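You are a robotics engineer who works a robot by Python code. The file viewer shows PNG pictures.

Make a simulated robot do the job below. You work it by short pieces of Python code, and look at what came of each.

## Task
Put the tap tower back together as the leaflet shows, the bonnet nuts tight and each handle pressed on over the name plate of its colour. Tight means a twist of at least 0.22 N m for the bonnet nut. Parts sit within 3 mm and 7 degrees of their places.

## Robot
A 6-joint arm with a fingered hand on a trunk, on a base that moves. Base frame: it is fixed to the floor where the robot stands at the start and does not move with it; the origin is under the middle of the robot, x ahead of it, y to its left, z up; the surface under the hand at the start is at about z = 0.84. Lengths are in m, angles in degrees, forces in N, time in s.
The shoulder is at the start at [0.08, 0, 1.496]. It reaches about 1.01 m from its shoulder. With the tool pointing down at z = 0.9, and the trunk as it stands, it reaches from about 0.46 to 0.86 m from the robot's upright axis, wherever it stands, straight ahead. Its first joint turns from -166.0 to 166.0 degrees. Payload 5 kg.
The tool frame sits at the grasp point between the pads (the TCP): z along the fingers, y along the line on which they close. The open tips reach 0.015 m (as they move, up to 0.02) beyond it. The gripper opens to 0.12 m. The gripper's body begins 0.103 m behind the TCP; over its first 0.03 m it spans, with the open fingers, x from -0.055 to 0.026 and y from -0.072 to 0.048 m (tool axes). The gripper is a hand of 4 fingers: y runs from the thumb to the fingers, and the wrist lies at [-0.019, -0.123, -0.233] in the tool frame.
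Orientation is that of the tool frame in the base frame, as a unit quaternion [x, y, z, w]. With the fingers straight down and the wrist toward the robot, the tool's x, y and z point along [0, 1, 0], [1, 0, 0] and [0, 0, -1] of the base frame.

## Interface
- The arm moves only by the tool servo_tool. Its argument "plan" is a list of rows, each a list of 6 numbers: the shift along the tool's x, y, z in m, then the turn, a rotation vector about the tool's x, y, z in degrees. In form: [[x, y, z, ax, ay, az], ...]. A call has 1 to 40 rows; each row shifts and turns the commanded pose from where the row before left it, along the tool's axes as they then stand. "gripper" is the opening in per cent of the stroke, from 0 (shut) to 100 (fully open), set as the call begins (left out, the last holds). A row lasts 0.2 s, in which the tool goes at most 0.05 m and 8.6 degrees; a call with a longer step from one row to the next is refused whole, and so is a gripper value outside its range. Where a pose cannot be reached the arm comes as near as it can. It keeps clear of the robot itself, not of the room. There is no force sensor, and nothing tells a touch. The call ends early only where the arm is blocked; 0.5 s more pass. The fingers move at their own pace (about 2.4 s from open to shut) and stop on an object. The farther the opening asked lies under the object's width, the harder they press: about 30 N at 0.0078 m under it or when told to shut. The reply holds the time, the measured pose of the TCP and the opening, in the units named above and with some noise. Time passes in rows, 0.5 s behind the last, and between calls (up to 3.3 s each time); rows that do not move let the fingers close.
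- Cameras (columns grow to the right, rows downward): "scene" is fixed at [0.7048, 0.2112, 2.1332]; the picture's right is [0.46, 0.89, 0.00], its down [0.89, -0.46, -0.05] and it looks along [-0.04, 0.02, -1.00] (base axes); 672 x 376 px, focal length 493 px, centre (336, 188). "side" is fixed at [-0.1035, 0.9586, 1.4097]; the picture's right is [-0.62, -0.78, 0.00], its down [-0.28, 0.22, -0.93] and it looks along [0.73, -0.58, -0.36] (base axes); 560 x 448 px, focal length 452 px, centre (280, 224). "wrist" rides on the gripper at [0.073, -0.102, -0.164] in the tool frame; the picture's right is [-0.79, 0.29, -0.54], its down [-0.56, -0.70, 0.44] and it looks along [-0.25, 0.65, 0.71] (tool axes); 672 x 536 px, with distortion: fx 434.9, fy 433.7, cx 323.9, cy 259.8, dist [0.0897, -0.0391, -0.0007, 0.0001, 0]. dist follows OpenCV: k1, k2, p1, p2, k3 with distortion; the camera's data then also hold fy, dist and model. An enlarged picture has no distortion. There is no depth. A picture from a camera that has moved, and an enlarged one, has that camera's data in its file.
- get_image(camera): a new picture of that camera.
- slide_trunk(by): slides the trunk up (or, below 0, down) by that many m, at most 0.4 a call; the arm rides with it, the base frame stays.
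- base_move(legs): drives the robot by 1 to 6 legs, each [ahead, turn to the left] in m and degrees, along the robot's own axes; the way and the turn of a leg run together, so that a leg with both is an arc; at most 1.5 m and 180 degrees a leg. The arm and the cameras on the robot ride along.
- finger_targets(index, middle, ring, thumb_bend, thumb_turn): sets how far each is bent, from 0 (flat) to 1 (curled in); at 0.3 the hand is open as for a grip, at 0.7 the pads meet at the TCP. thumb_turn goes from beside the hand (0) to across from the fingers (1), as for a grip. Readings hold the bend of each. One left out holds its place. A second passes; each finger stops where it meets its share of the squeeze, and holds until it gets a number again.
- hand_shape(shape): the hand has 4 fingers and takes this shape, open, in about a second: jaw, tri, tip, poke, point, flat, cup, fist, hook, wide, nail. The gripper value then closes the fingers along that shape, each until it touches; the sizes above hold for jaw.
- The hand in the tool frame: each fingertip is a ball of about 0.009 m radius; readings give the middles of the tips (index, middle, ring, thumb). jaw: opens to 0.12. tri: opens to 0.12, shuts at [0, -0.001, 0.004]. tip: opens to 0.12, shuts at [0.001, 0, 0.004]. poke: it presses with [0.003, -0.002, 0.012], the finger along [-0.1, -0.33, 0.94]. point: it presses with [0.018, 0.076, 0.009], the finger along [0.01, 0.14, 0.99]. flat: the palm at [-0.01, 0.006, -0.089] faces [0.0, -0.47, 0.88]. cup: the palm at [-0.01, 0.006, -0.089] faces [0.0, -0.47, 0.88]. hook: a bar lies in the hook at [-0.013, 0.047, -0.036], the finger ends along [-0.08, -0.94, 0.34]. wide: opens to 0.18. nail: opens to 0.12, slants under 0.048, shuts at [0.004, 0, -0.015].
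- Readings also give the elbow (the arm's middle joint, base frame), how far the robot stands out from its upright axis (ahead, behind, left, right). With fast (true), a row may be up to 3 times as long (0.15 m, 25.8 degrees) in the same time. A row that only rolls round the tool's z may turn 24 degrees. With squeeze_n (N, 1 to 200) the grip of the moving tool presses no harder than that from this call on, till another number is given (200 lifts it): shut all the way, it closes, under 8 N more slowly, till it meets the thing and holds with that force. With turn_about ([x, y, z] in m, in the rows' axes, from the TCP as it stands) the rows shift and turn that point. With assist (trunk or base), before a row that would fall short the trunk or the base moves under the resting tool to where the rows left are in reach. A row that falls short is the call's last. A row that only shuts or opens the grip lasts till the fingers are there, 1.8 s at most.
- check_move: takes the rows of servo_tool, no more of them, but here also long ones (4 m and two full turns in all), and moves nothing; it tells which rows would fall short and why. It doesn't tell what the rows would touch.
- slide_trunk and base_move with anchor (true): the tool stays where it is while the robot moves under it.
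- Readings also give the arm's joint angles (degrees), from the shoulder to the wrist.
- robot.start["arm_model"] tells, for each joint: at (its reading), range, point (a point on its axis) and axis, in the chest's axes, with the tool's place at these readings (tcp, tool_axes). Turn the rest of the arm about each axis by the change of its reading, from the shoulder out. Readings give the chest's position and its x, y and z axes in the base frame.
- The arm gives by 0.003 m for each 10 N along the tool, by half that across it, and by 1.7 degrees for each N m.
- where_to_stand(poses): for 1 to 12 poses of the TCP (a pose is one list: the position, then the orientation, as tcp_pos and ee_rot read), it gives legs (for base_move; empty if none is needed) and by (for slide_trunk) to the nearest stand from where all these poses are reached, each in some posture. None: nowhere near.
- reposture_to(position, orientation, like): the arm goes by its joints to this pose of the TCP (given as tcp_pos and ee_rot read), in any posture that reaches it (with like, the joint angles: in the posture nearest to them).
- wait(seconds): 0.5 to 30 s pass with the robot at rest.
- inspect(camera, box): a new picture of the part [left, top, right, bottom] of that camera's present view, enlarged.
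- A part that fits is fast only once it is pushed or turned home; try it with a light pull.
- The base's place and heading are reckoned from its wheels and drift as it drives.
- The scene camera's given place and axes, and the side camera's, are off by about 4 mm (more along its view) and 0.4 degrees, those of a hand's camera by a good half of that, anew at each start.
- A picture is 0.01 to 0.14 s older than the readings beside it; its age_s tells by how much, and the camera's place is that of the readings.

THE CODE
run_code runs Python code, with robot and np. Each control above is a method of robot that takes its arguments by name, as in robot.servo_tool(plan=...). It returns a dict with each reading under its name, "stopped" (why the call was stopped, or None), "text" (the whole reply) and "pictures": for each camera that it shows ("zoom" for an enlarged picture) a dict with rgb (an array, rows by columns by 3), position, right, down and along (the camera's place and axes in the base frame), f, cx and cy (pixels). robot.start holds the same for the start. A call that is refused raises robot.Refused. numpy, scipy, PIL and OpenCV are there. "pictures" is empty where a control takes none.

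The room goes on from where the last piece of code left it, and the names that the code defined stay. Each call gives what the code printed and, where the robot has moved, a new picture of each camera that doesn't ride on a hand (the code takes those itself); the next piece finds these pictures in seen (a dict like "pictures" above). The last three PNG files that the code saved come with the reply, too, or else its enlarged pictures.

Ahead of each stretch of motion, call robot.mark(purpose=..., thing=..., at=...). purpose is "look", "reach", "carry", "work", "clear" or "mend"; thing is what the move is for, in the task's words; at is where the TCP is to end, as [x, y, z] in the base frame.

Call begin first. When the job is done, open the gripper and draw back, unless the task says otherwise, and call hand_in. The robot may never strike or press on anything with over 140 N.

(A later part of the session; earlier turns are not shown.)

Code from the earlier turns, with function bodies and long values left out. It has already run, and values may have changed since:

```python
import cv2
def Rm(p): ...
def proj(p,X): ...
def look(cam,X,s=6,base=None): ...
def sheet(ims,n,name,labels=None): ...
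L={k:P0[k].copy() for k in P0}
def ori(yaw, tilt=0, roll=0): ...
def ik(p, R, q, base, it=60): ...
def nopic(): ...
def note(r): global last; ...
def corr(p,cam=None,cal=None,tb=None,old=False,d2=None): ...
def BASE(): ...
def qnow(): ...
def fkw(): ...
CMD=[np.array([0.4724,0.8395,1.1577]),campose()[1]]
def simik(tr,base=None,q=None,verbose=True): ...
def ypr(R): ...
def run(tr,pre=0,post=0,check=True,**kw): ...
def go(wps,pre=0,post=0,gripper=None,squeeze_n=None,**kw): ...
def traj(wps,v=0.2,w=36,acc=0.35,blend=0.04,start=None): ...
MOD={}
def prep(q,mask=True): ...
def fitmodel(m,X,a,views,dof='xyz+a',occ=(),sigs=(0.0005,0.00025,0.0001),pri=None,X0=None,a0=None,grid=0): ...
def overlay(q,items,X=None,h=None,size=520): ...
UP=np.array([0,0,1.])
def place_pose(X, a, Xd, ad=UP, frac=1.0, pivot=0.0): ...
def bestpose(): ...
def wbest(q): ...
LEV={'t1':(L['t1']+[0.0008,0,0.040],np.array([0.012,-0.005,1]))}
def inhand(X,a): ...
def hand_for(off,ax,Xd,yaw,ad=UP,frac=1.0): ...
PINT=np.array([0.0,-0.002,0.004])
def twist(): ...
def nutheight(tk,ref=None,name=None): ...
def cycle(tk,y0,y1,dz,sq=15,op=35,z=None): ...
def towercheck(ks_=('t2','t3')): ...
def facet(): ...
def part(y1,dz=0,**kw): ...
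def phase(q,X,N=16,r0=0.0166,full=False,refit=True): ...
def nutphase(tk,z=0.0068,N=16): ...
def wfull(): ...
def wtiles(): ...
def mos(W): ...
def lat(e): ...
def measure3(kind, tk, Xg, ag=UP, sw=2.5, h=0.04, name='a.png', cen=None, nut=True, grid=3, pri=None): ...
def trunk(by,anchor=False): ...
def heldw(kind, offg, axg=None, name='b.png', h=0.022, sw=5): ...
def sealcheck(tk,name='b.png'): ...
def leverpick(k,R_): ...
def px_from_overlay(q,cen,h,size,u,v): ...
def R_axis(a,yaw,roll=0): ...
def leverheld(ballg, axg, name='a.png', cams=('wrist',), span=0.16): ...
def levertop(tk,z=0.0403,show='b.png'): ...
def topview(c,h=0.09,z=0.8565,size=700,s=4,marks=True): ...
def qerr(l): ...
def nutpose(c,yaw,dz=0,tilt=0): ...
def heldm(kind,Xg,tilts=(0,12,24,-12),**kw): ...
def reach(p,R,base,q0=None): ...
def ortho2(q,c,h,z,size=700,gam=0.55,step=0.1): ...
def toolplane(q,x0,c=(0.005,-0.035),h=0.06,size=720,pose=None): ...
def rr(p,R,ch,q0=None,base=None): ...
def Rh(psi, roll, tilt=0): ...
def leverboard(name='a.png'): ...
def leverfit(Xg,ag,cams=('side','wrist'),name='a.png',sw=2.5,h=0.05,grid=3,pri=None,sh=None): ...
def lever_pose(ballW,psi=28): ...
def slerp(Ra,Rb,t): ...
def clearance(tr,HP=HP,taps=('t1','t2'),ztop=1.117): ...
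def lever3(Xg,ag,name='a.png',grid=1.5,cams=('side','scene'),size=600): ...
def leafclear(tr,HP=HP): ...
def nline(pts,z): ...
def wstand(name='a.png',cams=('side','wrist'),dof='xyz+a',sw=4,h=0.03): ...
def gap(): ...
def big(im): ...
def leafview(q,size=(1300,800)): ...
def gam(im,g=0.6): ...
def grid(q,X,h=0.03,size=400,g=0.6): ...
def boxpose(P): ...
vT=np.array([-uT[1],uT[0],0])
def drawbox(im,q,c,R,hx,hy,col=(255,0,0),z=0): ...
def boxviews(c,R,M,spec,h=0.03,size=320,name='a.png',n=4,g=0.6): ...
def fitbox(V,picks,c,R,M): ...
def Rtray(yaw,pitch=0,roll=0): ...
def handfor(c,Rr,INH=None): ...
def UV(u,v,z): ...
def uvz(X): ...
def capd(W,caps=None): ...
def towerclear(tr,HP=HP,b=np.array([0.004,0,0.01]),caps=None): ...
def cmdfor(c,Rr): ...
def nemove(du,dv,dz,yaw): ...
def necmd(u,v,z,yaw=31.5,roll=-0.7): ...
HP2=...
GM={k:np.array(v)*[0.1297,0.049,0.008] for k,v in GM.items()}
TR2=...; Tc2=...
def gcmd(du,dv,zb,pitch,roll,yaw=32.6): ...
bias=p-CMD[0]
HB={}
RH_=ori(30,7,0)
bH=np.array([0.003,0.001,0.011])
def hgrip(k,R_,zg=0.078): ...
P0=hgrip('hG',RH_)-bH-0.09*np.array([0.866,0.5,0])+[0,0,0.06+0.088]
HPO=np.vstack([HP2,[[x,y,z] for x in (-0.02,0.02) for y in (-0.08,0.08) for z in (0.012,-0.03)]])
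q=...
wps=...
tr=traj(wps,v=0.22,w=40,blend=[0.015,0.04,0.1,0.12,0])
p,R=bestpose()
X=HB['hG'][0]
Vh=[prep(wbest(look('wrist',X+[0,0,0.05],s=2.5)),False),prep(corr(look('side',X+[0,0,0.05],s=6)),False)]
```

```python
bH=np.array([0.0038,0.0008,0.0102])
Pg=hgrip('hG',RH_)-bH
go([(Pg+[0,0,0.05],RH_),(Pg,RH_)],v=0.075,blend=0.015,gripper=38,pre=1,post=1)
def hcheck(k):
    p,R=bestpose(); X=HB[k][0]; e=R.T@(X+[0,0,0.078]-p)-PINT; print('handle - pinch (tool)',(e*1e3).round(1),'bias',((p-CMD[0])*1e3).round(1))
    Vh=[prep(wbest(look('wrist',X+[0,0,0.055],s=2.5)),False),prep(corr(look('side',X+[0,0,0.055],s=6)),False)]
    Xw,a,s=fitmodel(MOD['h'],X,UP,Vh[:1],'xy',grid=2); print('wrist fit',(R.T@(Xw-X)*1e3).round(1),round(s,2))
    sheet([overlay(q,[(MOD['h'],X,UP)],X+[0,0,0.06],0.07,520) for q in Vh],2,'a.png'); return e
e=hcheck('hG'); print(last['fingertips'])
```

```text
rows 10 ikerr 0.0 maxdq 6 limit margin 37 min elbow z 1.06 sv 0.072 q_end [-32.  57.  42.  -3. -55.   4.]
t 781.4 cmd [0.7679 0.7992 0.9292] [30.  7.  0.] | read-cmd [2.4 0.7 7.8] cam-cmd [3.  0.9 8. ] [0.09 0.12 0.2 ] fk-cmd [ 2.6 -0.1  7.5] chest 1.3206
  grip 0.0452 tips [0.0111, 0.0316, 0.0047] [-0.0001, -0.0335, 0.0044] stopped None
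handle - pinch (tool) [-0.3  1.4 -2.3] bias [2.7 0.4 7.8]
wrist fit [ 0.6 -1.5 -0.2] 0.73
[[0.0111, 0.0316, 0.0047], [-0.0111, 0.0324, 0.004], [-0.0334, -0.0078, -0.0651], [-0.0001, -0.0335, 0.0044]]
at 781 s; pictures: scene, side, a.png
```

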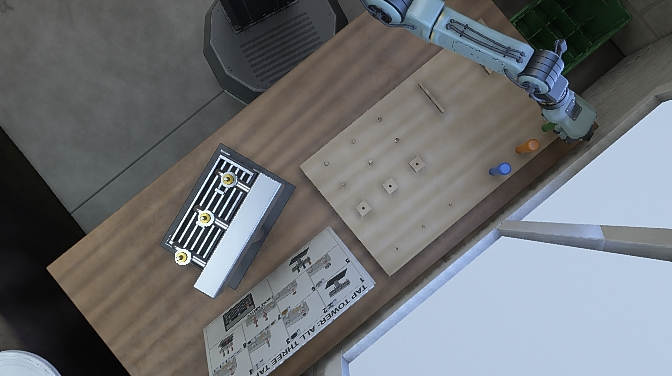

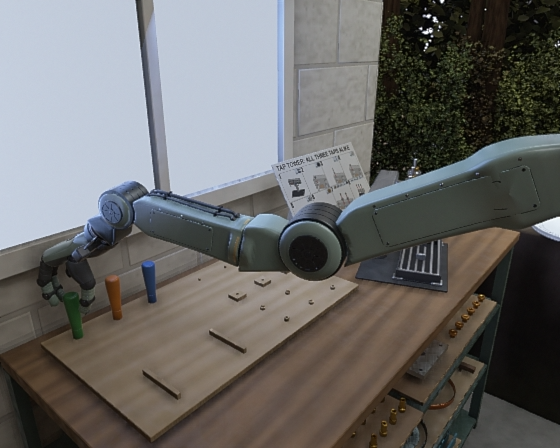

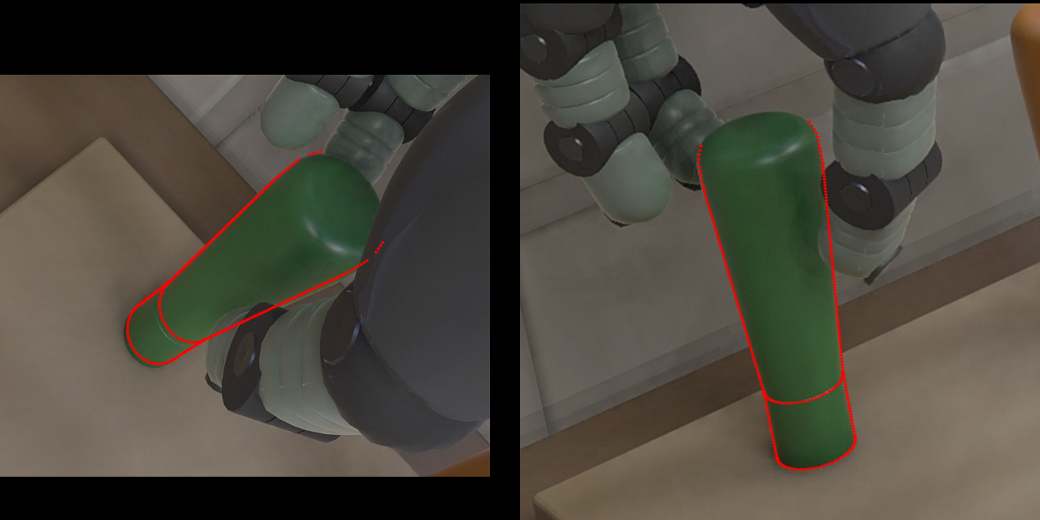

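```python
def hmeas(Xg,ag=UP,cams=('side','wrist'),grid=2,show='a.png',extra=(),h=0.07,zc=0.045):
    cen=Xg+ag*zc
    Vh=[prep(wbest(look(c_,cen,s=2.5)) if c_=='wrist' else corr(look(c_,cen,s=6)),False) for c_ in cams]
    X,a,s=fitmodel(MOD['h'],Xg,ag,Vh,'xyz+a',grid=grid); p,R=bestpose()
    print('handle',X.round(4),'d',((X-Xg)*1e3).round(1),'axis',a.round(3),'tilt',np.degrees(np.arccos(a[2])).round(1),'tool',(R.T@(X-p)).round(4),(R.T@a).round(3),'score',round(s,2))
    if show: sheet([overlay(q,[(MOD['h'],X,a)]+list(extra),cen,h,520) for q in Vh],len(Vh),show)
    return X,a
run([],post=2,gripper=0,squeeze_n=22); print(last['fingertips'],last['grip_width']); assert 0.018<last['grip_width']<0.032
X,a=hmeas(HB['hG'][0],show='b.png'); HI=inhand(X,a)
robot.mark(purpose='carry',thing='green handle',at=(L['t3']+[0,0,0.125]).round(4).tolist())
go([(CMD[0]+[0,0,0.04],CMD[1]),(CMD[0]+[-0.04,-0.025,0.06],CMD[1])],v=0.07,blend=0.012,post=1); print(last['fingertips'],last['grip_width'])
p,R=bestpose(); X,a=hmeas(p+R@HI[0],R@HI[1],grid=3)
```

```text
t 783.1 cmd [0.7679 0.7992 0.9292] [30.  7.  0.] | read-cmd [2.2 0.5 7.7] cam-cmd [2.8 0.8 7.9] [0.08 0.12 0.19] fk-cmd [ 2.6 -0.2  8.1] chest 1.3206
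  grip 0.0232 tips [0.0109, 0.0192, 0.0035] [-0.0002, -0.0196, 0.0031] stopped None
[[0.0109, 0.0192, 0.0035], [-0.0118, 0.0201, 0.0034], [-0.0335, -0.0084, -0.0693], [-0.0002, -0.0196, 0.0031]] 0.0232
handle [0.769  0.7994 0.8579] d [-1.4  0.2  0.7] axis [0.066 0.02  0.998] tilt 4.0 tool [ 0.0005 -0.0109  0.0785] [-0.014  0.188 -0.982] score 1.38
rows 8 ikerr 0.0 maxdq 5 limit margin 42 min elbow z 1.09 sv 0.075 q_end [-32.  50.  67.  -2. -73.   3.]
t 785.2 cmd [0.7279 0.7742 0.9892] [30.  7.  0.] | read-cmd [2.2 0.  8. ] cam-cmd [2.3 2.  9.2] [ 0.12 -0.08  0.28] fk-cmd [2.  1.6 9.7] chest 1.3206
  grip 0.0204 tips [0.0103, 0.0191, 0.0048] [-0.0002, -0.0201, 0.0029] stopped None
[[0.0103, 0.0191, 0.0048], [-0.0102, 0.0195, 0.0036], [-0.0333, -0.005, -0.0785], [-0.0002, -0.0201, 0.0029]] 0.0204
handle [0.7295 0.776  0.9201] d [0.7 0.6 1.1] axis [0.078 0.014 0.997] tilt 4.5 tool [ 0.0006 -0.0099  0.0775] [-0.025  0.197 -0.98 ] score 1.45
at 785 s; pictures: scene, side, b.png, a.png
```

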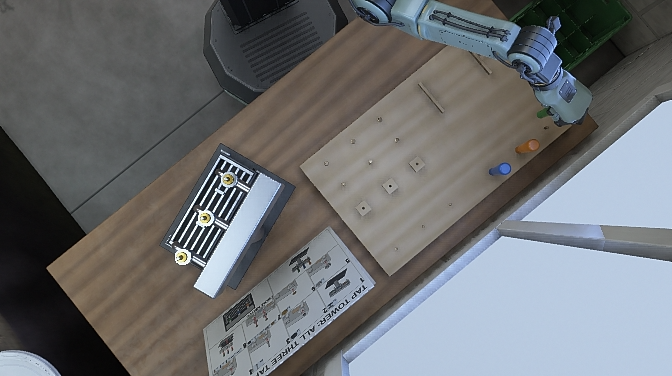

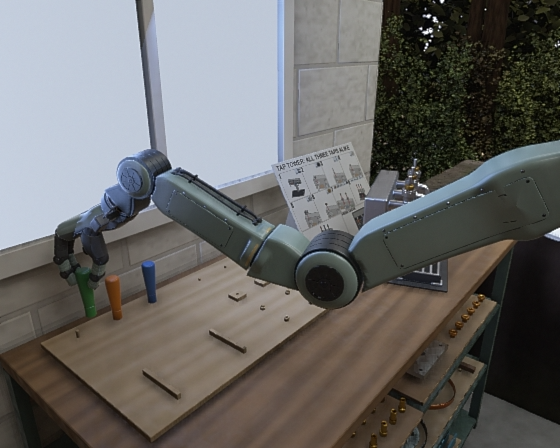

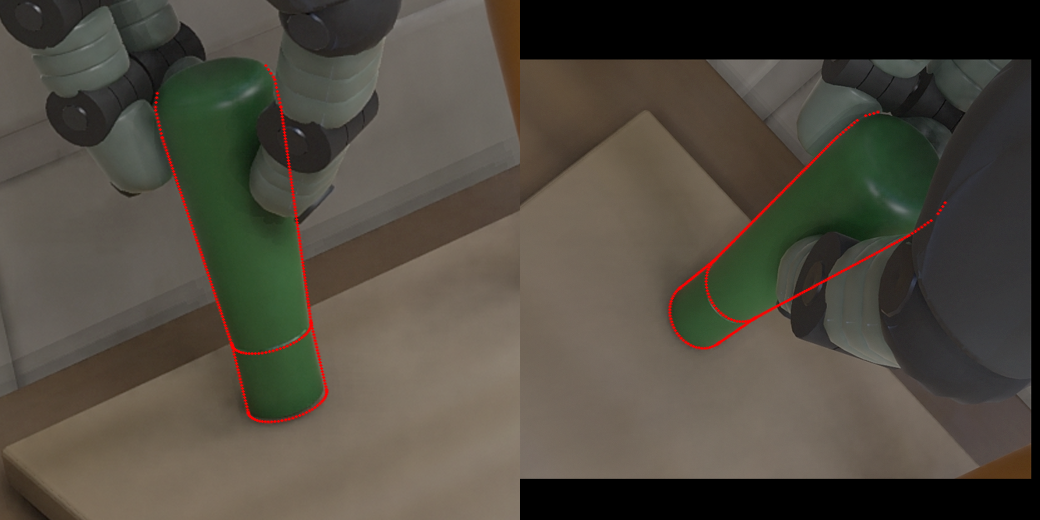

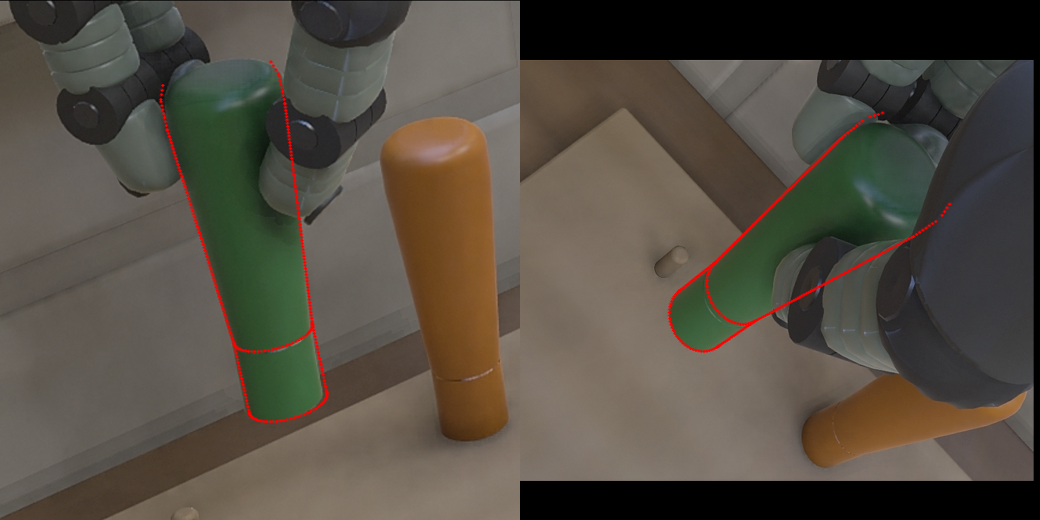

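```python
HI=inhand(X,a)
def hhand(Xd,yaw,b):
    p_,R_=hand_for(HI[0],HI[1],Xd,yaw); return p_-b,R_
bT=np.array([0.0045,0.0,0.009])
def simch(tr,ch,q0):
    b=BASE()[:3]+(ch,); return simik(tr,base=b,q=q0)
C0=[CMD[0].copy(),CMD[1].copy()]
for ch in (1.42,1.46,1.50):
    dz=ch-last['chest position'][2]; CMD[0]=C0[0]+[0,0,dz]
    hv=hhand(LEV['t3'][0]+[0,0,0.012],5,bT)
    wps=[hhand(np.array([0.70,0.35,1.15]),15,bT),hhand(np.array([0.675,-0.06,1.15]),6,bT),hv]
    tr=traj(wps,v=0.2,w=30,blend=[0.12,0.03,0]); print(ch,ypr(hv[1]).round(1)); simch(tr,ch,qnow())
    print(towerclear(tr,HP2)); print([round(capd(np.array([p_+bT+R_@HI[0]]))*1e3-10) for p_,R_ in tr])
CMD[0]=C0[0]; nopic()
```

```text
1.42 [ 5.1 11.4 -1.4]
rows 26 ikerr 0.1 maxdq 6 limit margin 8 min elbow z 1.13 sv 0.131 q_end [ 49.  53.  79.  36. -96. -38.]
[543, 524, 493, 460, 428, 398, 369, 341, 316, 294, 273, 253, 227, 203, 183, 167, 158, 153, 137, 130, 115, 109, 105, 103, 97, 96]
[623, 602, 569, 531, 494, 457, 420, 384, 349, 314, 280, 246, 213, 182, 153, 127, 108, 93, 81, 74, 72, 73, 57, 24, 6, 1]
1.46 [ 5.1 11.4 -1.4]
rows 26 ikerr 0.1 maxdq 6 limit margin 13 min elbow z 1.15 sv 0.131 q_end [ 49.  49.  79.  36. -93. -41.]
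[551, 532, 502, 469, 437, 405, 376, 347, 321, 297, 275, 252, 226, 202, 181, 166, 157, 151, 137, 130, 115, 108, 105, 102, 97, 96]
[623, 602, 568, 530, 493, 456, 419, 383, 347, 312, 277, 243, 210, 179, 150, 125, 107, 92, 81, 74, 72, 73, 56, 24, 6, 1]
1.5 [ 5.1 11.4 -1.4]
rows 26 ikerr 0.1 maxdq 6 limit margin 18 min elbow z 1.17 sv 0.131 q_end [ 49.  46.  77.  36. -89. -43.]
[562, 543, 513, 479, 447, 415, 384, 355, 327, 302, 278, 252, 225, 201, 180, 165, 157, 151, 136, 130, 115, 108, 105, 102, 97, 96]
[624, 603, 569, 532, 494, 457, 420, 383, 347, 312, 276, 242, 209, 177, 148, 124, 106, 92, 80, 74, 72, 73, 56, 23, 5, 1]
at 785 s; pictures: n.png
```

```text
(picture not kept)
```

```python
trunk(0.12); assert last['grip_width']>0.015
hv=hhand(LEV['t3'][0]+[0,0,0.009],15,bT)
wps=[hhand(np.array([0.70,0.35,1.15]),22,bT),hhand(np.array([0.668,-0.075,1.148]),15,bT),hv]
tr=traj(wps,v=0.2,w=30,acc=0.3,blend=[0.12,0.025,0]); print(leafclear(tr)); run(tr,post=1); print(last['fingertips']); assert last['grip_width']>0.015
p,R=bestpose(); X,a=hmeas(p+R@HI[0],R@HI[1],cams=('side','wrist','scene'),grid=3,extra=[(MOD['l'],*LEV['t3'])],zc=0.025,h=0.06)
print((X-LEV['t3'][0])*1e3)
```

```text
t 787.2 cmd [0.7279 0.7742 1.1087] [30.  7.  0.] | read-cmd [2.6 2.8 8.4] cam-cmd [3.5 2.5 8.3] [ 0.07 -0.04  0.19] fk-cmd [2.5 1.1 8.3] chest 1.4401
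  grip 0.0203 tips [0.0103, 0.0191, 0.0048] [-0.0002, -0.0201, 0.0029] stopped None
[505, 490, 466, 437, 410, 382, 357, 328, 302, 278, 256, 238, 224, 210, 199, 196, 200, 209, 218, 227, 237, 246, 256, 265, 271, 273]
rows 26 ikerr 0.1 maxdq 6 limit margin 10 min elbow z 1.14 sv 0.120 q_end [ 51.  54.  71.  42. -96. -49.]
t 792.9 cmd [ 0.6359 -0.1187  1.1943] [15.1 11.4 -1.4] | read-cmd [ 4.  -0.5  9.3] cam-cmd [ 4.3  0.1 10.7] [-0.04 -0.19  0.26] fk-cmd [ 5.3  0.2 10.1] chest 1.4407
  grip 0.0195 tips [0.011, 0.0187, 0.0055] [0.0, -0.0203, 0.0037] stopped None
[[0.011, 0.0187, 0.0055], [-0.0111, 0.0188, 0.0037], [-0.0333, -0.005, -0.0785], [0.0, -0.0203, 0.0037]]
handle [ 0.649  -0.1187  1.1252] d [ 2.5 -0.1 -1.2] axis [-0.099  0.008  0.995] tilt 5.7 tool [-0.0001 -0.0078  0.0792] [ 0.007  0.108 -0.994] score 2.85
[ 2.8158 -0.2058  8.8368]
at 793 s; pictures: scene, side, a.png
```

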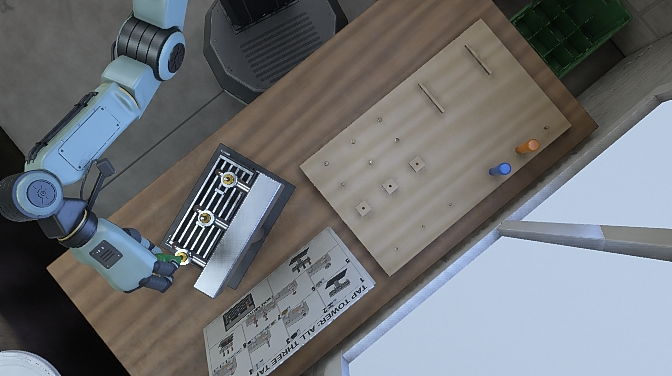

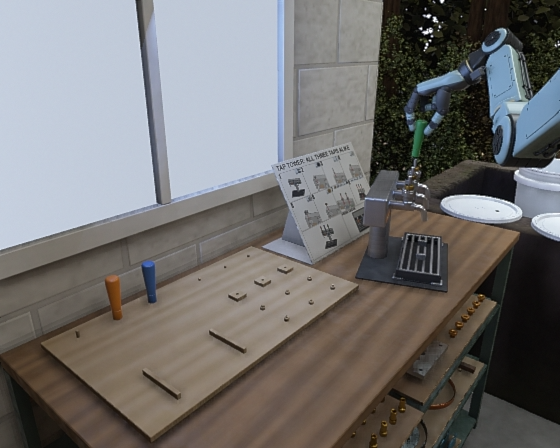

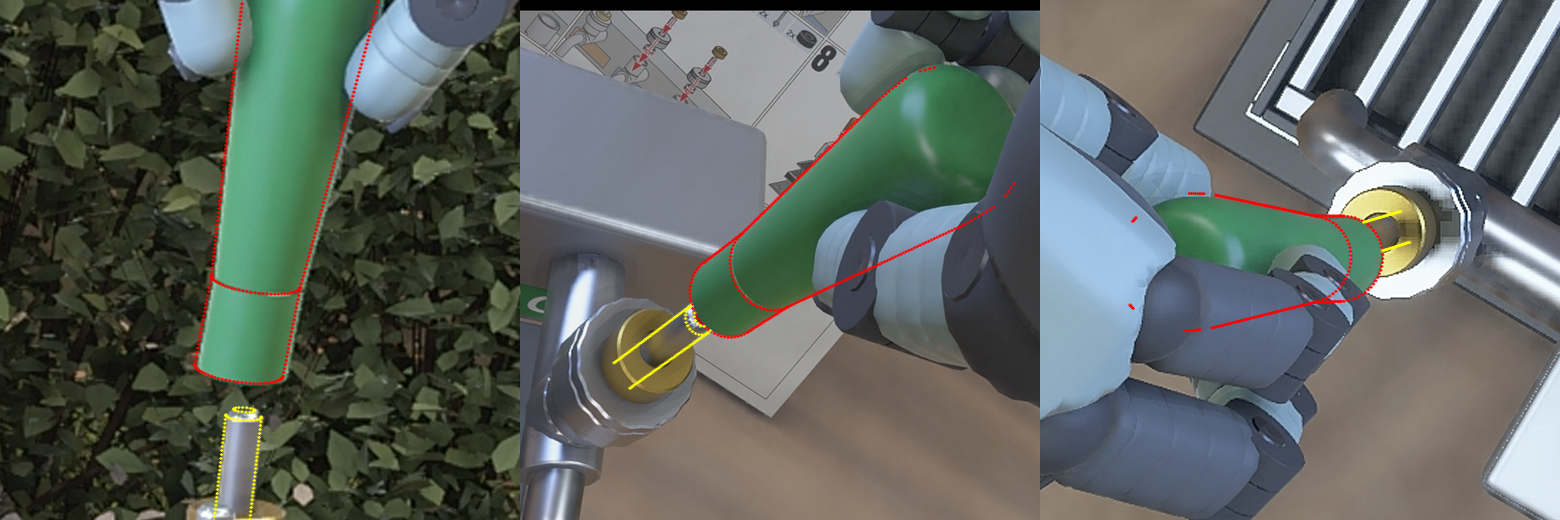

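```python
def hmeas3(tk,Xg,ag,cams=('side','wrist','scene'),show='a.png',grid=1.5,zc=0.03):
    Xl,al=LEV[tk]; Xc=L[tk]+[0,0,0.017]; Vh=[]
    for c_ in cams:
        cen=Xg+ag*zc; q=prep(wbest(look(c_,cen,s=2.5)) if c_=='wrist' else corr(look(c_,cen-[0,0,0.01],s=6)),False)
        Xf,_,s=fitmodel(MOD['c'],Xc,UP,[q],'img',occ=[(MOD['h'],Xg,ag),(MOD['l'],Xl,al)],grid=2)
        d=Xf-Xc; print(c_,'collar shift',(Rm(q).T@d*1e3).round(2)[:2],round(s,2),end='; ')
        if np.linalg.norm(d)<0.0028 and c_!='side': q['position']=np.array(q['position'])-d
        if c_=='side': q['position']=np.array(q['position'])-SH3D.get(tk,np.zeros(3))
        Vh.append(q)
    X,a,s=fitmodel(MOD['h'],Xg,ag,Vh,'xyz+a',grid=grid); X,a,s=fitmodel(MOD['h'],X,a,Vh,'xyz+a'); p,R=bestpose()
    print('\nhandle - lever top',((X-Xl)*1e3).round(2),'axis',a.round(3),'tilt',np.degrees(np.arccos(a[2])).round(1),'tool',(R.T@(X-p)).round(4),(R.T@a).round(3),'score',round(s,2),'bias',((p-CMD[0])*1e3).round(1))
    if show: sheet([overlay(q,[(MOD['h'],X,a),(MOD['l'],Xl,al),(MOD['c'],Xc,UP)],X+a*0.012,0.05,520) for q in Vh],len(Vh),show)
    return X,a
SH3D={}
for tk in ('t1','t2','t3'):
    q=prep(corr(look('side',LEV[tk][0],s=6)),False); m=dict(MOD['l']); m['P']=m['P'].copy(); m['P'][3,1]=-0.02
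    Xf,_,s=fitmodel(m,LEV[tk][0],LEV[tk][1],[q],'img',grid=1.5); SH3D[tk]=Xf-LEV[tk][0]; print(tk,(Rm(q).T@SH3D[tk]*1e3).round(2),round(s,2))
X,a=hmeas3('t3',X,a)
```

```text
t1 [ 0.12  0.2  -0.  ] 1.1
t2 [0.11 0.63 0.  ] 1.04
t3 [0.23 0.48 0.  ] 1.7
side collar shift [0.87 1.39] 0.91; wrist collar shift [-0.09 -0.02] 1.15; scene collar shift [-0.02 -0.43] 1.81; 
handle - lever top [ 3.2  -0.41  8.69] axis [-0.099  0.009  0.995] tilt 5.7 tool [-0.0003 -0.0075  0.0794] [ 0.008  0.108 -0.994] score 2.95 bias [ 4.6 -0.1 10. ]
at 793 s; pictures: a.png
```

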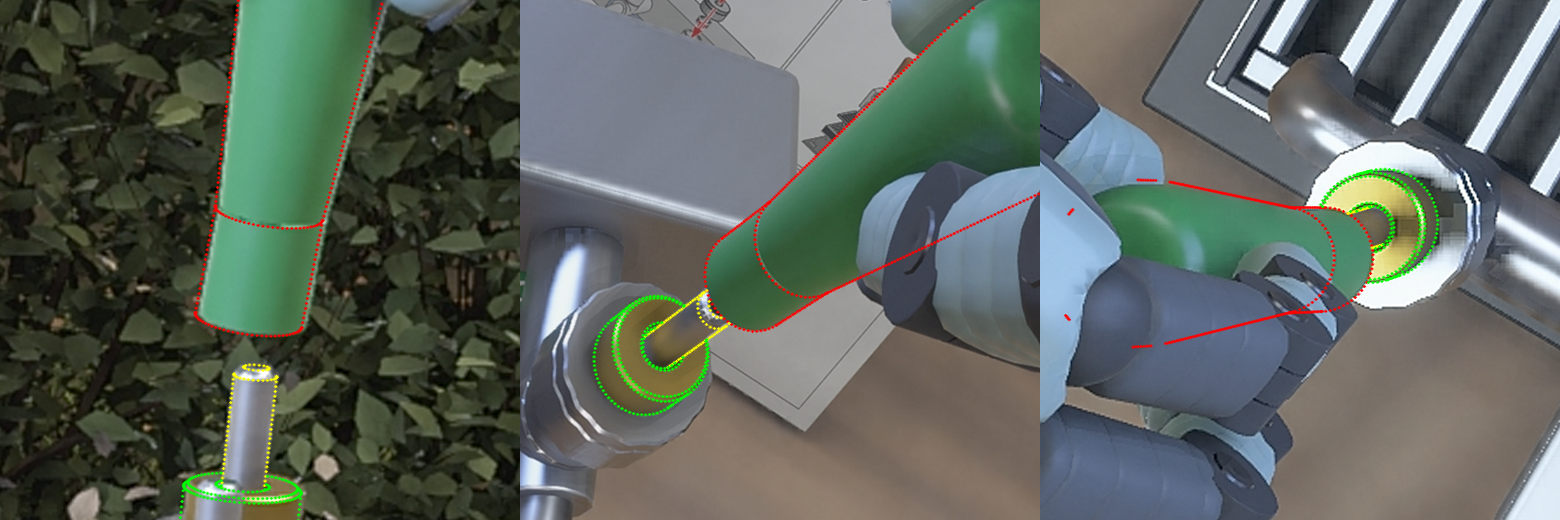

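```python
X=X-0.0004*vT; HI=inhand(X,a)
G=place_pose(X,a,LEV['t3'][0]+[0,0,0.003]); print(G[0]-CMD[0],ypr(G[1]))
go([G],v=0.015,w=8,post=1); print(last['fingertips'])
p,R=bestpose(); X,a=hmeas3('t3',p+R@HI[0],R@HI[1],grid=2.25)
```

```text
[ 0.0041 -0.     -0.0047] [14.8435  6.0183  0.5378]
rows 7 ikerr 0.1 maxdq 1 limit margin 17 min elbow z 1.23 sv 0.110 q_end [ 49.  58.  66.  38. -98. -49.]
t 794.6 cmd [ 0.64   -0.1187  1.1895] [14.8  6.   0.5] | read-cmd [4.  0.4 7.9] cam-cmd [3.7 0.4 7.5] [-0.1   0.11  0.3 ] fk-cmd [4.9 0.2 8.2] chest 1.4407
  grip 0.02 tips [0.011, 0.0187, 0.0055] [0.0, -0.0203, 0.0037] stopped None
[[0.011, 0.0187, 0.0055], [-0.0111, 0.0188, 0.0037], [-0.0333, -0.005, -0.0785], [0.0, -0.0203, 0.0037]]
side collar shift [0.72 1.38] 0.9; wrist collar shift [-0.56  0.55] 1.16; scene collar shift [-0.02 -0.4 ] 1.75; 
handle - lever top [-0.29  0.01  2.95] axis [-0.005  0.01   1.   ] tilt 0.6 tool [-0.0011 -0.0065  0.0779] [ 0.018  0.101 -0.995] score 2.92 bias [4.3 0.3 7.9]
at 795 s; pictures: scene, side, a.png
```

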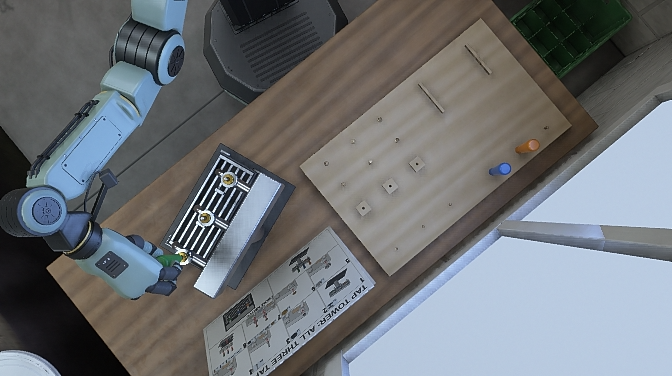

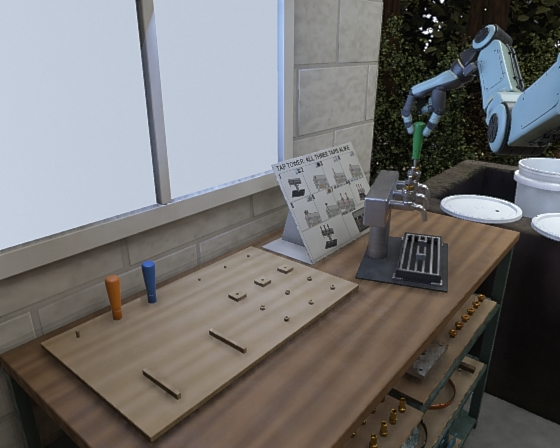

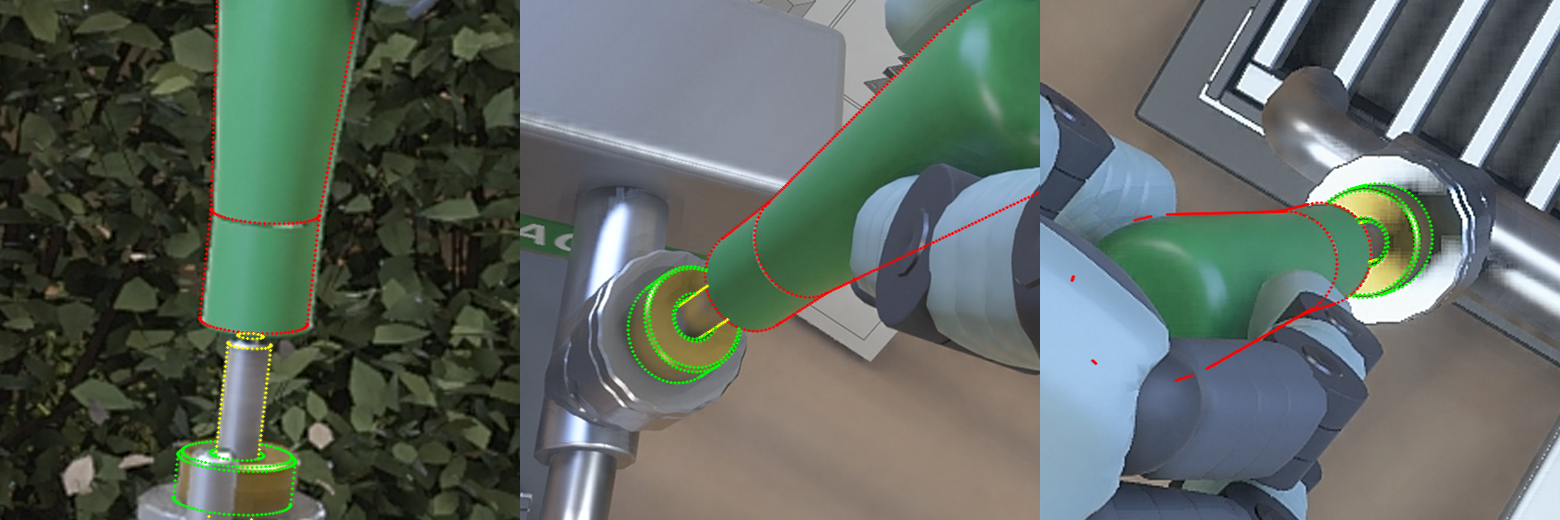

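```python
HI=inhand(X,a); b0=p-CMD[0]
robot.mark(purpose='work',thing='green handle',at=(p-[0,0,0.025]).round(4).tolist())
go([(CMD[0]+0.0009*vT+[0,0,-0.003],CMD[1]),(CMD[0]+0.0009*vT+[0,0,-0.019],CMD[1])],v=0.015,blend=0.002,post=1); print(last['fingertips'],last['chest axes'][0][2])
p,R=bestpose(); print('give',((p-CMD[0]-b0)*1e3).round(1)); X,a=hmeas3('t3',p+R@HI[0],R@HI[1],grid=2.25)
```

```text
rows 7 ikerr 0.0 maxdq 1 limit margin 17 min elbow z 1.25 sv 0.109 q_end [ 49.  56.  65.  38. -97. -50.]
t 796.3 cmd [ 0.6408 -0.1182  1.1705] [14.8  6.   0.5] | read-cmd [4.5 2.5 7.8] cam-cmd [5.1 1.5 8.2] [-0.08 -0.07  0.23] fk-cmd [5.7 1.6 8. ] chest 1.4407
  grip 0.02 tips [0.011, 0.0187, 0.0055] [0.0, -0.0203, 0.0037] stopped None
[[0.011, 0.0187, 0.0055], [-0.0111, 0.0188, 0.0037], [-0.0333, -0.005, -0.0785], [0.0, -0.0203, 0.0037]] 0.0
give [0.9 1.5 0.1]
side collar shift [0.91 0.26] 1.05; wrist collar shift [-0.51 -0.58] 1.13; scene collar shift [ 0.05 -0.42] 1.8; 
handle - lever top [  0.66   0.52 -16.95] axis [0.002 0.013 1.   ] tilt 0.8 tool [-0.0024 -0.0078  0.0787] [ 0.019  0.11  -0.994] score 2.87 bias [5.2 1.8 8. ]
at 796 s; pictures: scene, side, a.png
```

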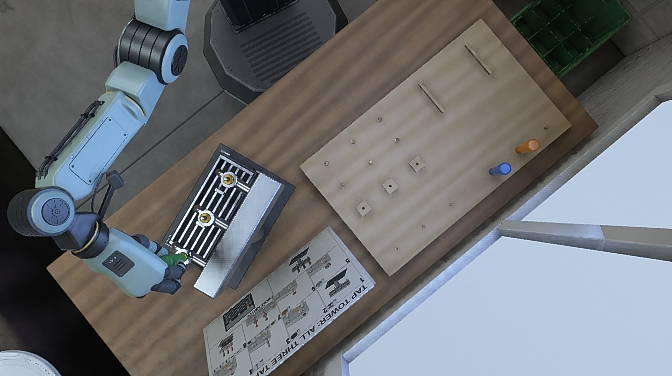

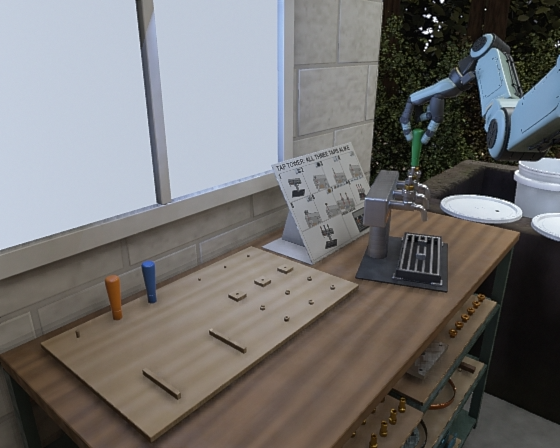

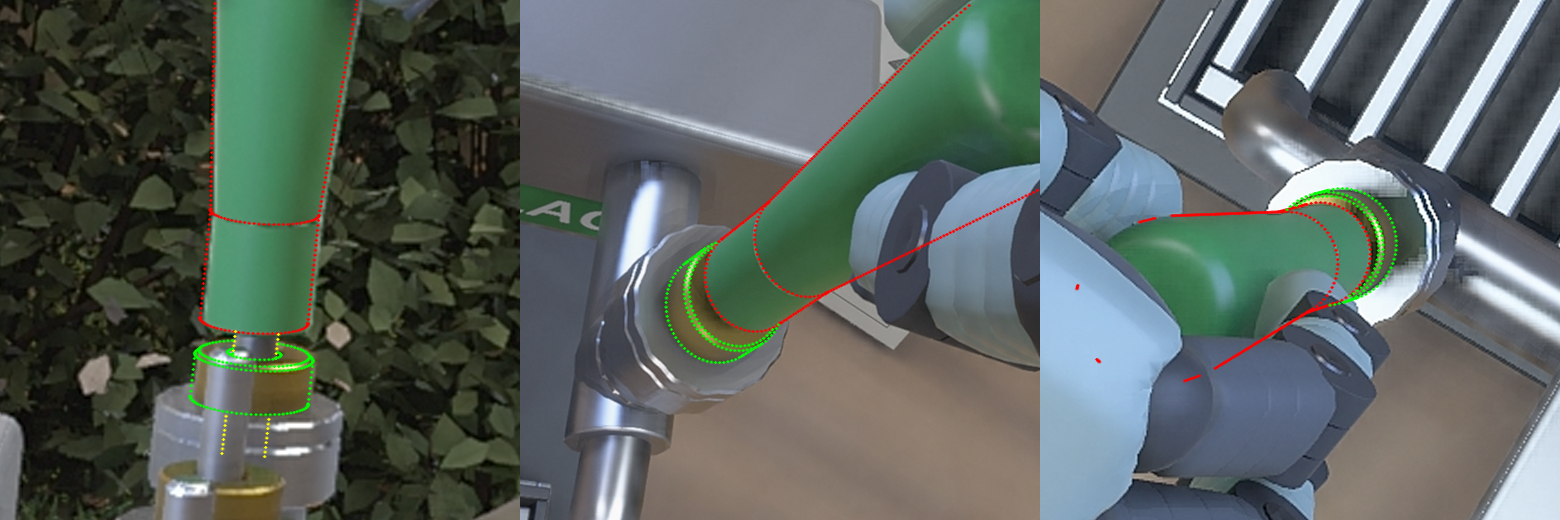

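```python
HI=inhand(X,a); b0=p-CMD[0]; Zs=CMD[0][2]
go([(CMD[0]+[0,0,-0.011],CMD[1])],v=0.012,gripper=0,squeeze_n=30,post=2); print(last['fingertips'],last['chest axes'][0][2])
p,R=bestpose(); print('give',((p-CMD[0]-b0)*1e3).round(1)); X,a=hmeas3('t3',LEV['t3'][0]-[0,0,0.0215],UP,grid=1.5)
```

```text
rows 5 ikerr 0.0 maxdq 1 limit margin 18 min elbow z 1.24 sv 0.108 q_end [ 49.  55.  65.  38. -96. -51.]
t 797.8 cmd [ 0.6408 -0.1182  1.1595] [14.8  6.   0.5] | read-cmd [ 2.4  0.8 13.9] cam-cmd [ 4.   0.4 13.2] [-0.29 -0.15  0.19] fk-cmd [ 2.1  0.  11.3] chest 1.4399
  grip 0.0201 tips [0.0118, 0.0175, 0.0039] [-0.0001, -0.0182, 0.0029] stopped None
[[0.0118, 0.0175, 0.0039], [-0.0112, 0.0186, 0.0042], [-0.0333, -0.005, -0.0785], [-0.0001, -0.0182, 0.0029]] 0.0012
give [-2.4 -1.5  4.7]
side collar shift [0.91 0.05] 1.08; wrist collar shift [-1.02  1.18] 1.17; scene collar shift [ 0.07 -0.41] 1.49; 
handle - lever top [ -0.74   0.78 -22.5 ] axis [ 0.01  -0.004  1.   ] tilt 0.6 tool [-0.0007 -0.0064  0.0781] [-0.003  0.115 -0.993] score 2.77 bias [ 2.8  0.4 12.6]
at 798 s; pictures: scene, side, a.png
```

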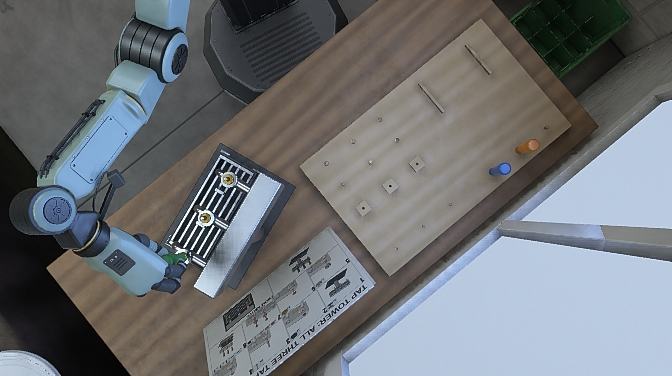

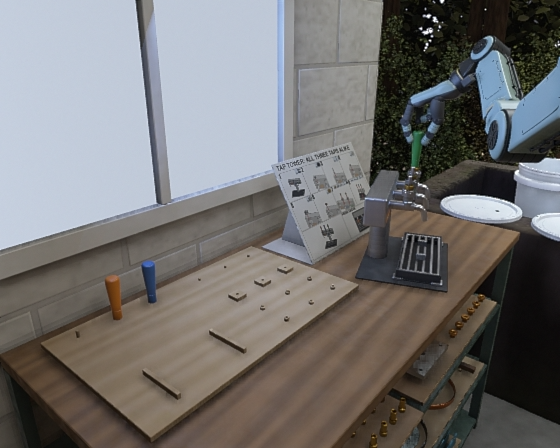

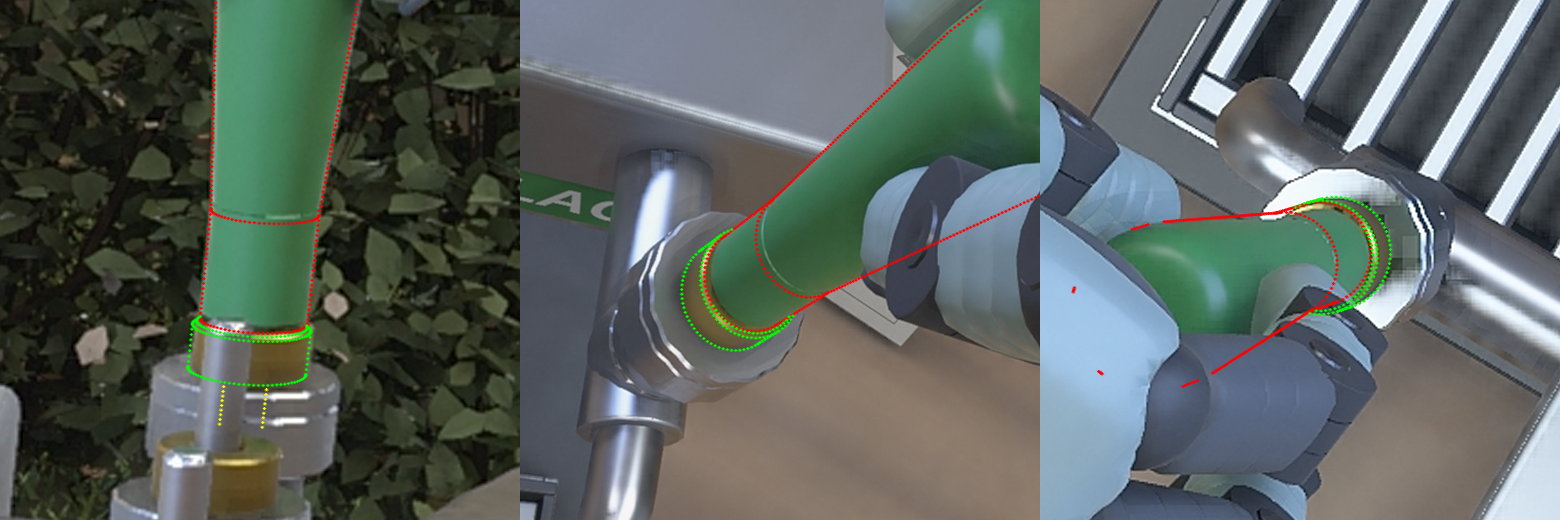

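```python
def hshot(tk):
    X=L[tk]+[0,0,0.027]; q=corr(look('side',X,s=6)); g=grid(q,X,0.025,400,0.8); im=g['rgb']
    for z in (0.017,0.019,0.0403):
        u=proj(g,L[tk]+[0,0,z]-0.0135*vT-SH3D[tk]*-1); cv2.line(im,(int(u[0]),int(u[1])),(int(u[0])+25,int(u[1])+2),(255,255,0),1,cv2.LINE_AA)
    w=grid(wbest(look('wrist',X,s=5)),X,0.03,400,0.8)['rgb']
    return im,w
S1=hshot('t3')
go([(CMD[0]+[0.001,0.0005,-0.004],CMD[1])],v=0.012,post=1); print(last['fingertips'],last['chest axes'][0][2])
p,R=bestpose(); print('give',((p-CMD[0]-b0)*1e3).round(1)); S2=hshot('t3')
sheet([S1[0],S2[0],S1[1],S2[1]],4,'a.png')
```

```text
rows 2 ikerr 0.0 maxdq 1 limit margin 20 min elbow z 1.24 sv 0.106 q_end [ 49.  56.  64.  38. -95. -51.]
t 798.5 cmd [ 0.6418 -0.1177  1.1555] [14.8  6.   0.5] | read-cmd [ 1.3  0.5 17.5] cam-cmd [ 1.4  0.4 17. ] [-0.49 -0.38  0.2 ] fk-cmd [ 2.5  0.8 15.8] chest 1.4414
  grip 0.0201 tips [0.0118, 0.0175, 0.0039] [-0.0001, -0.0182, 0.0029] stopped None
[[0.0118, 0.0175, 0.0039], [-0.0112, 0.0186, 0.0042], [-0.0333, -0.005, -0.0785], [-0.0001, -0.0182, 0.0029]] 0.0019
give [-3.4 -1.3  8.7]
at 799 s; pictures: scene, side, a.png
```

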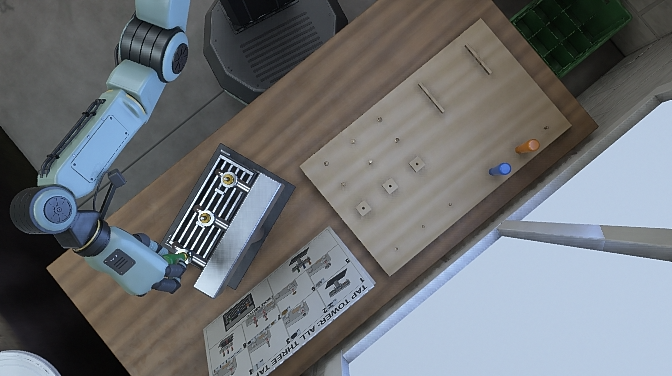

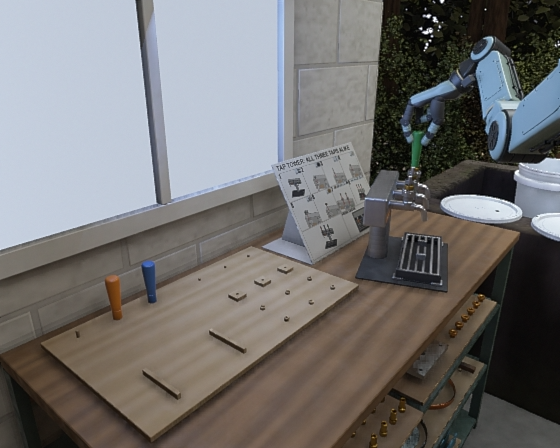

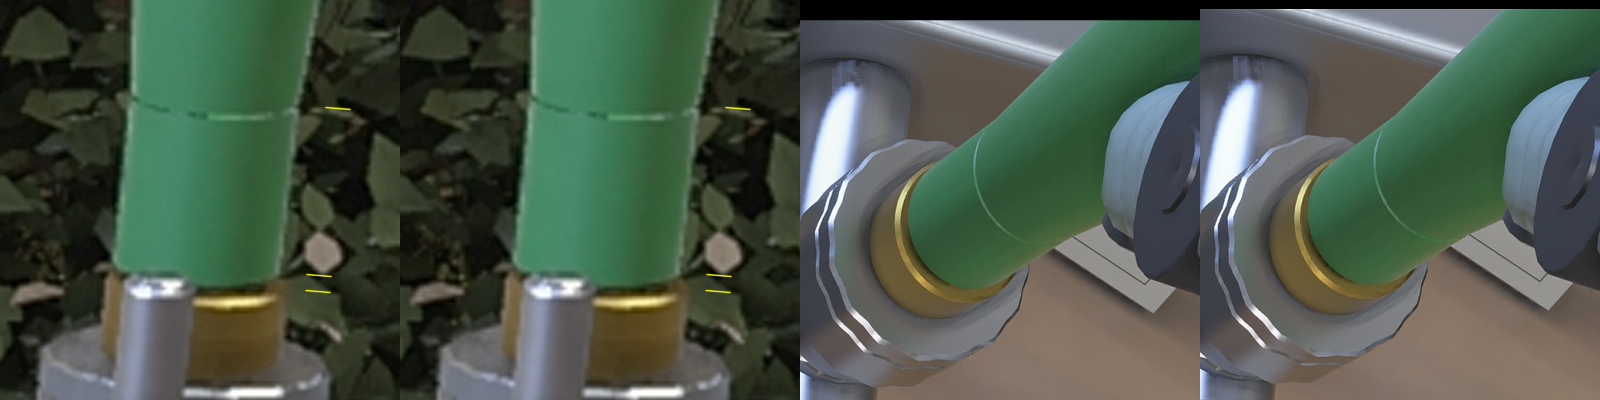

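```python
pz=p[2]
go([(CMD[0]+[-0.001,-0.0005,0.0122],CMD[1])],v=0.02,post=2); print(last['fingertips'],last['chest axes'][0][2])
p,R=bestpose(); print('give',((p-CMD[0]-b0)*1e3).round(1),'tcp rose',(p[2]-pz)*1e3); S3=hshot('t3')
sheet([S2[0],S3[0],S2[1],S3[1]],4,'a.png')
```

```text
rows 4 ikerr 0.0 maxdq 1 limit margin 19 min elbow z 1.24 sv 0.107 q_end [ 49.  56.  64.  38. -96. -50.]
t 799.8 cmd [ 0.6408 -0.1182  1.1677] [14.8  6.   0.5] | read-cmd [2.5 0.7 6.2] cam-cmd [3.1 0.  4.7] [0.03 0.25 0.27] fk-cmd [ 3.2 -0.2  6.4] chest 1.4409
  grip 0.019 tips [0.0118, 0.0175, 0.0039] [-0.0001, -0.0182, 0.0029] stopped None
[[0.0118, 0.0175, 0.0039], [-0.0112, 0.0186, 0.0042], [-0.0333, -0.005, -0.0785], [-0.0001, -0.0182, 0.0029]] -0.0001
give [-2.2 -1.7 -2.2] tcp rose 1.3679509645379007
at 800 s; pictures: scene, side, a.png
```

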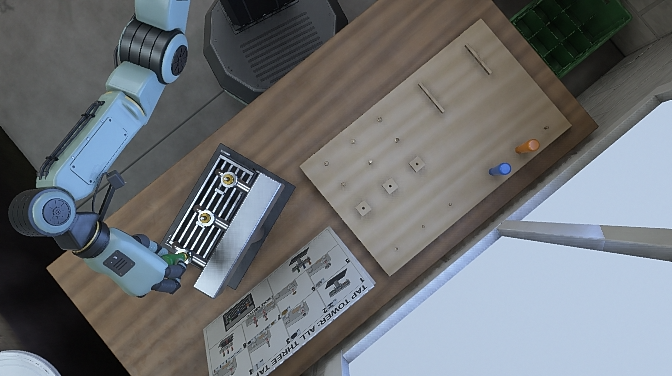

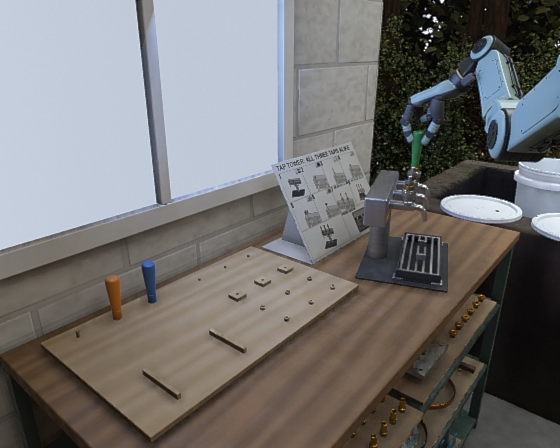

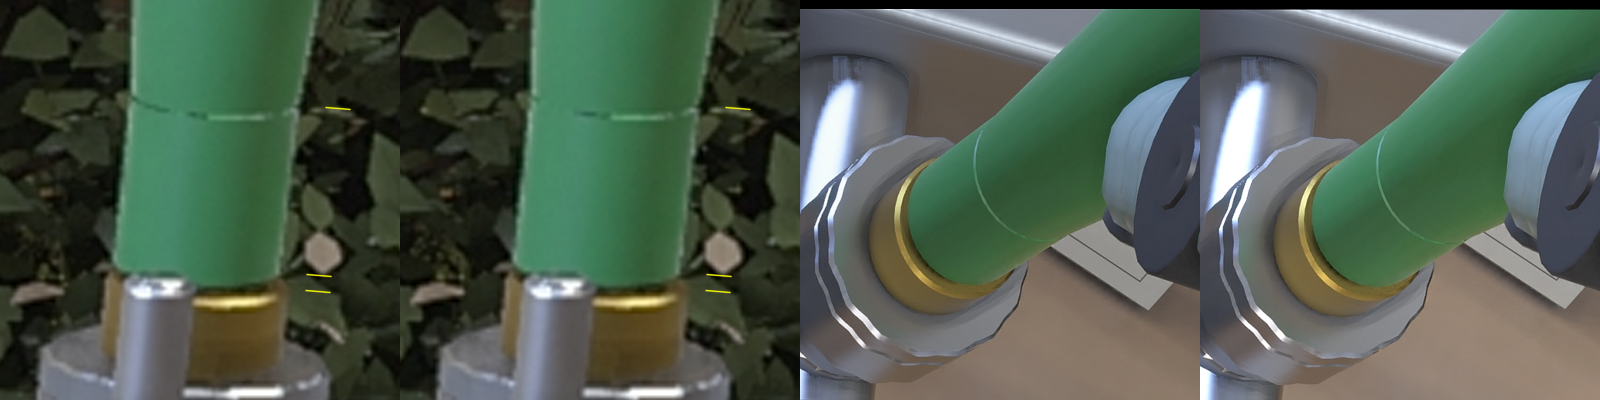

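```python
go([(CMD[0]+[0,0,0.0025],CMD[1])],v=0.015,post=1); print(last['fingertips'],last['chest axes'][0][2])
p,R=bestpose(); print('give',((p-CMD[0]-b0)*1e3).round(1),'tcp rose',(p[2]-pz)*1e3); S3=hshot('t3')
sheet([S2[0],S3[0],S2[1],S3[1]],4,'a.png')
```

```text
rows 1 ikerr 0.0 maxdq 1 limit margin 18 min elbow z 1.25 sv 0.109 q_end [ 49.  56.  65.  38. -97. -50.]
t 800.3 cmd [ 0.6408 -0.1182  1.1702] [14.8  6.   0.5] | read-cmd [3.7 0.6 3.6] cam-cmd [3.1 0.3 2.8] [0.03 0.35 0.28] fk-cmd [4.  0.6 4.4] chest 1.4409
  grip 0.0187 tips [0.0118, 0.0175, 0.0039] [-0.0001, -0.0182, 0.0029] stopped None
[[0.0118, 0.0175, 0.0039], [-0.0112, 0.0186, 0.0042], [-0.0333, -0.005, -0.0785], [-0.0001, -0.0182, 0.0029]] -0.0004
give [-1.6 -1.3 -4.3] tcp rose 1.7232886600184738
at 800 s; pictures: scene, side, a.png
```

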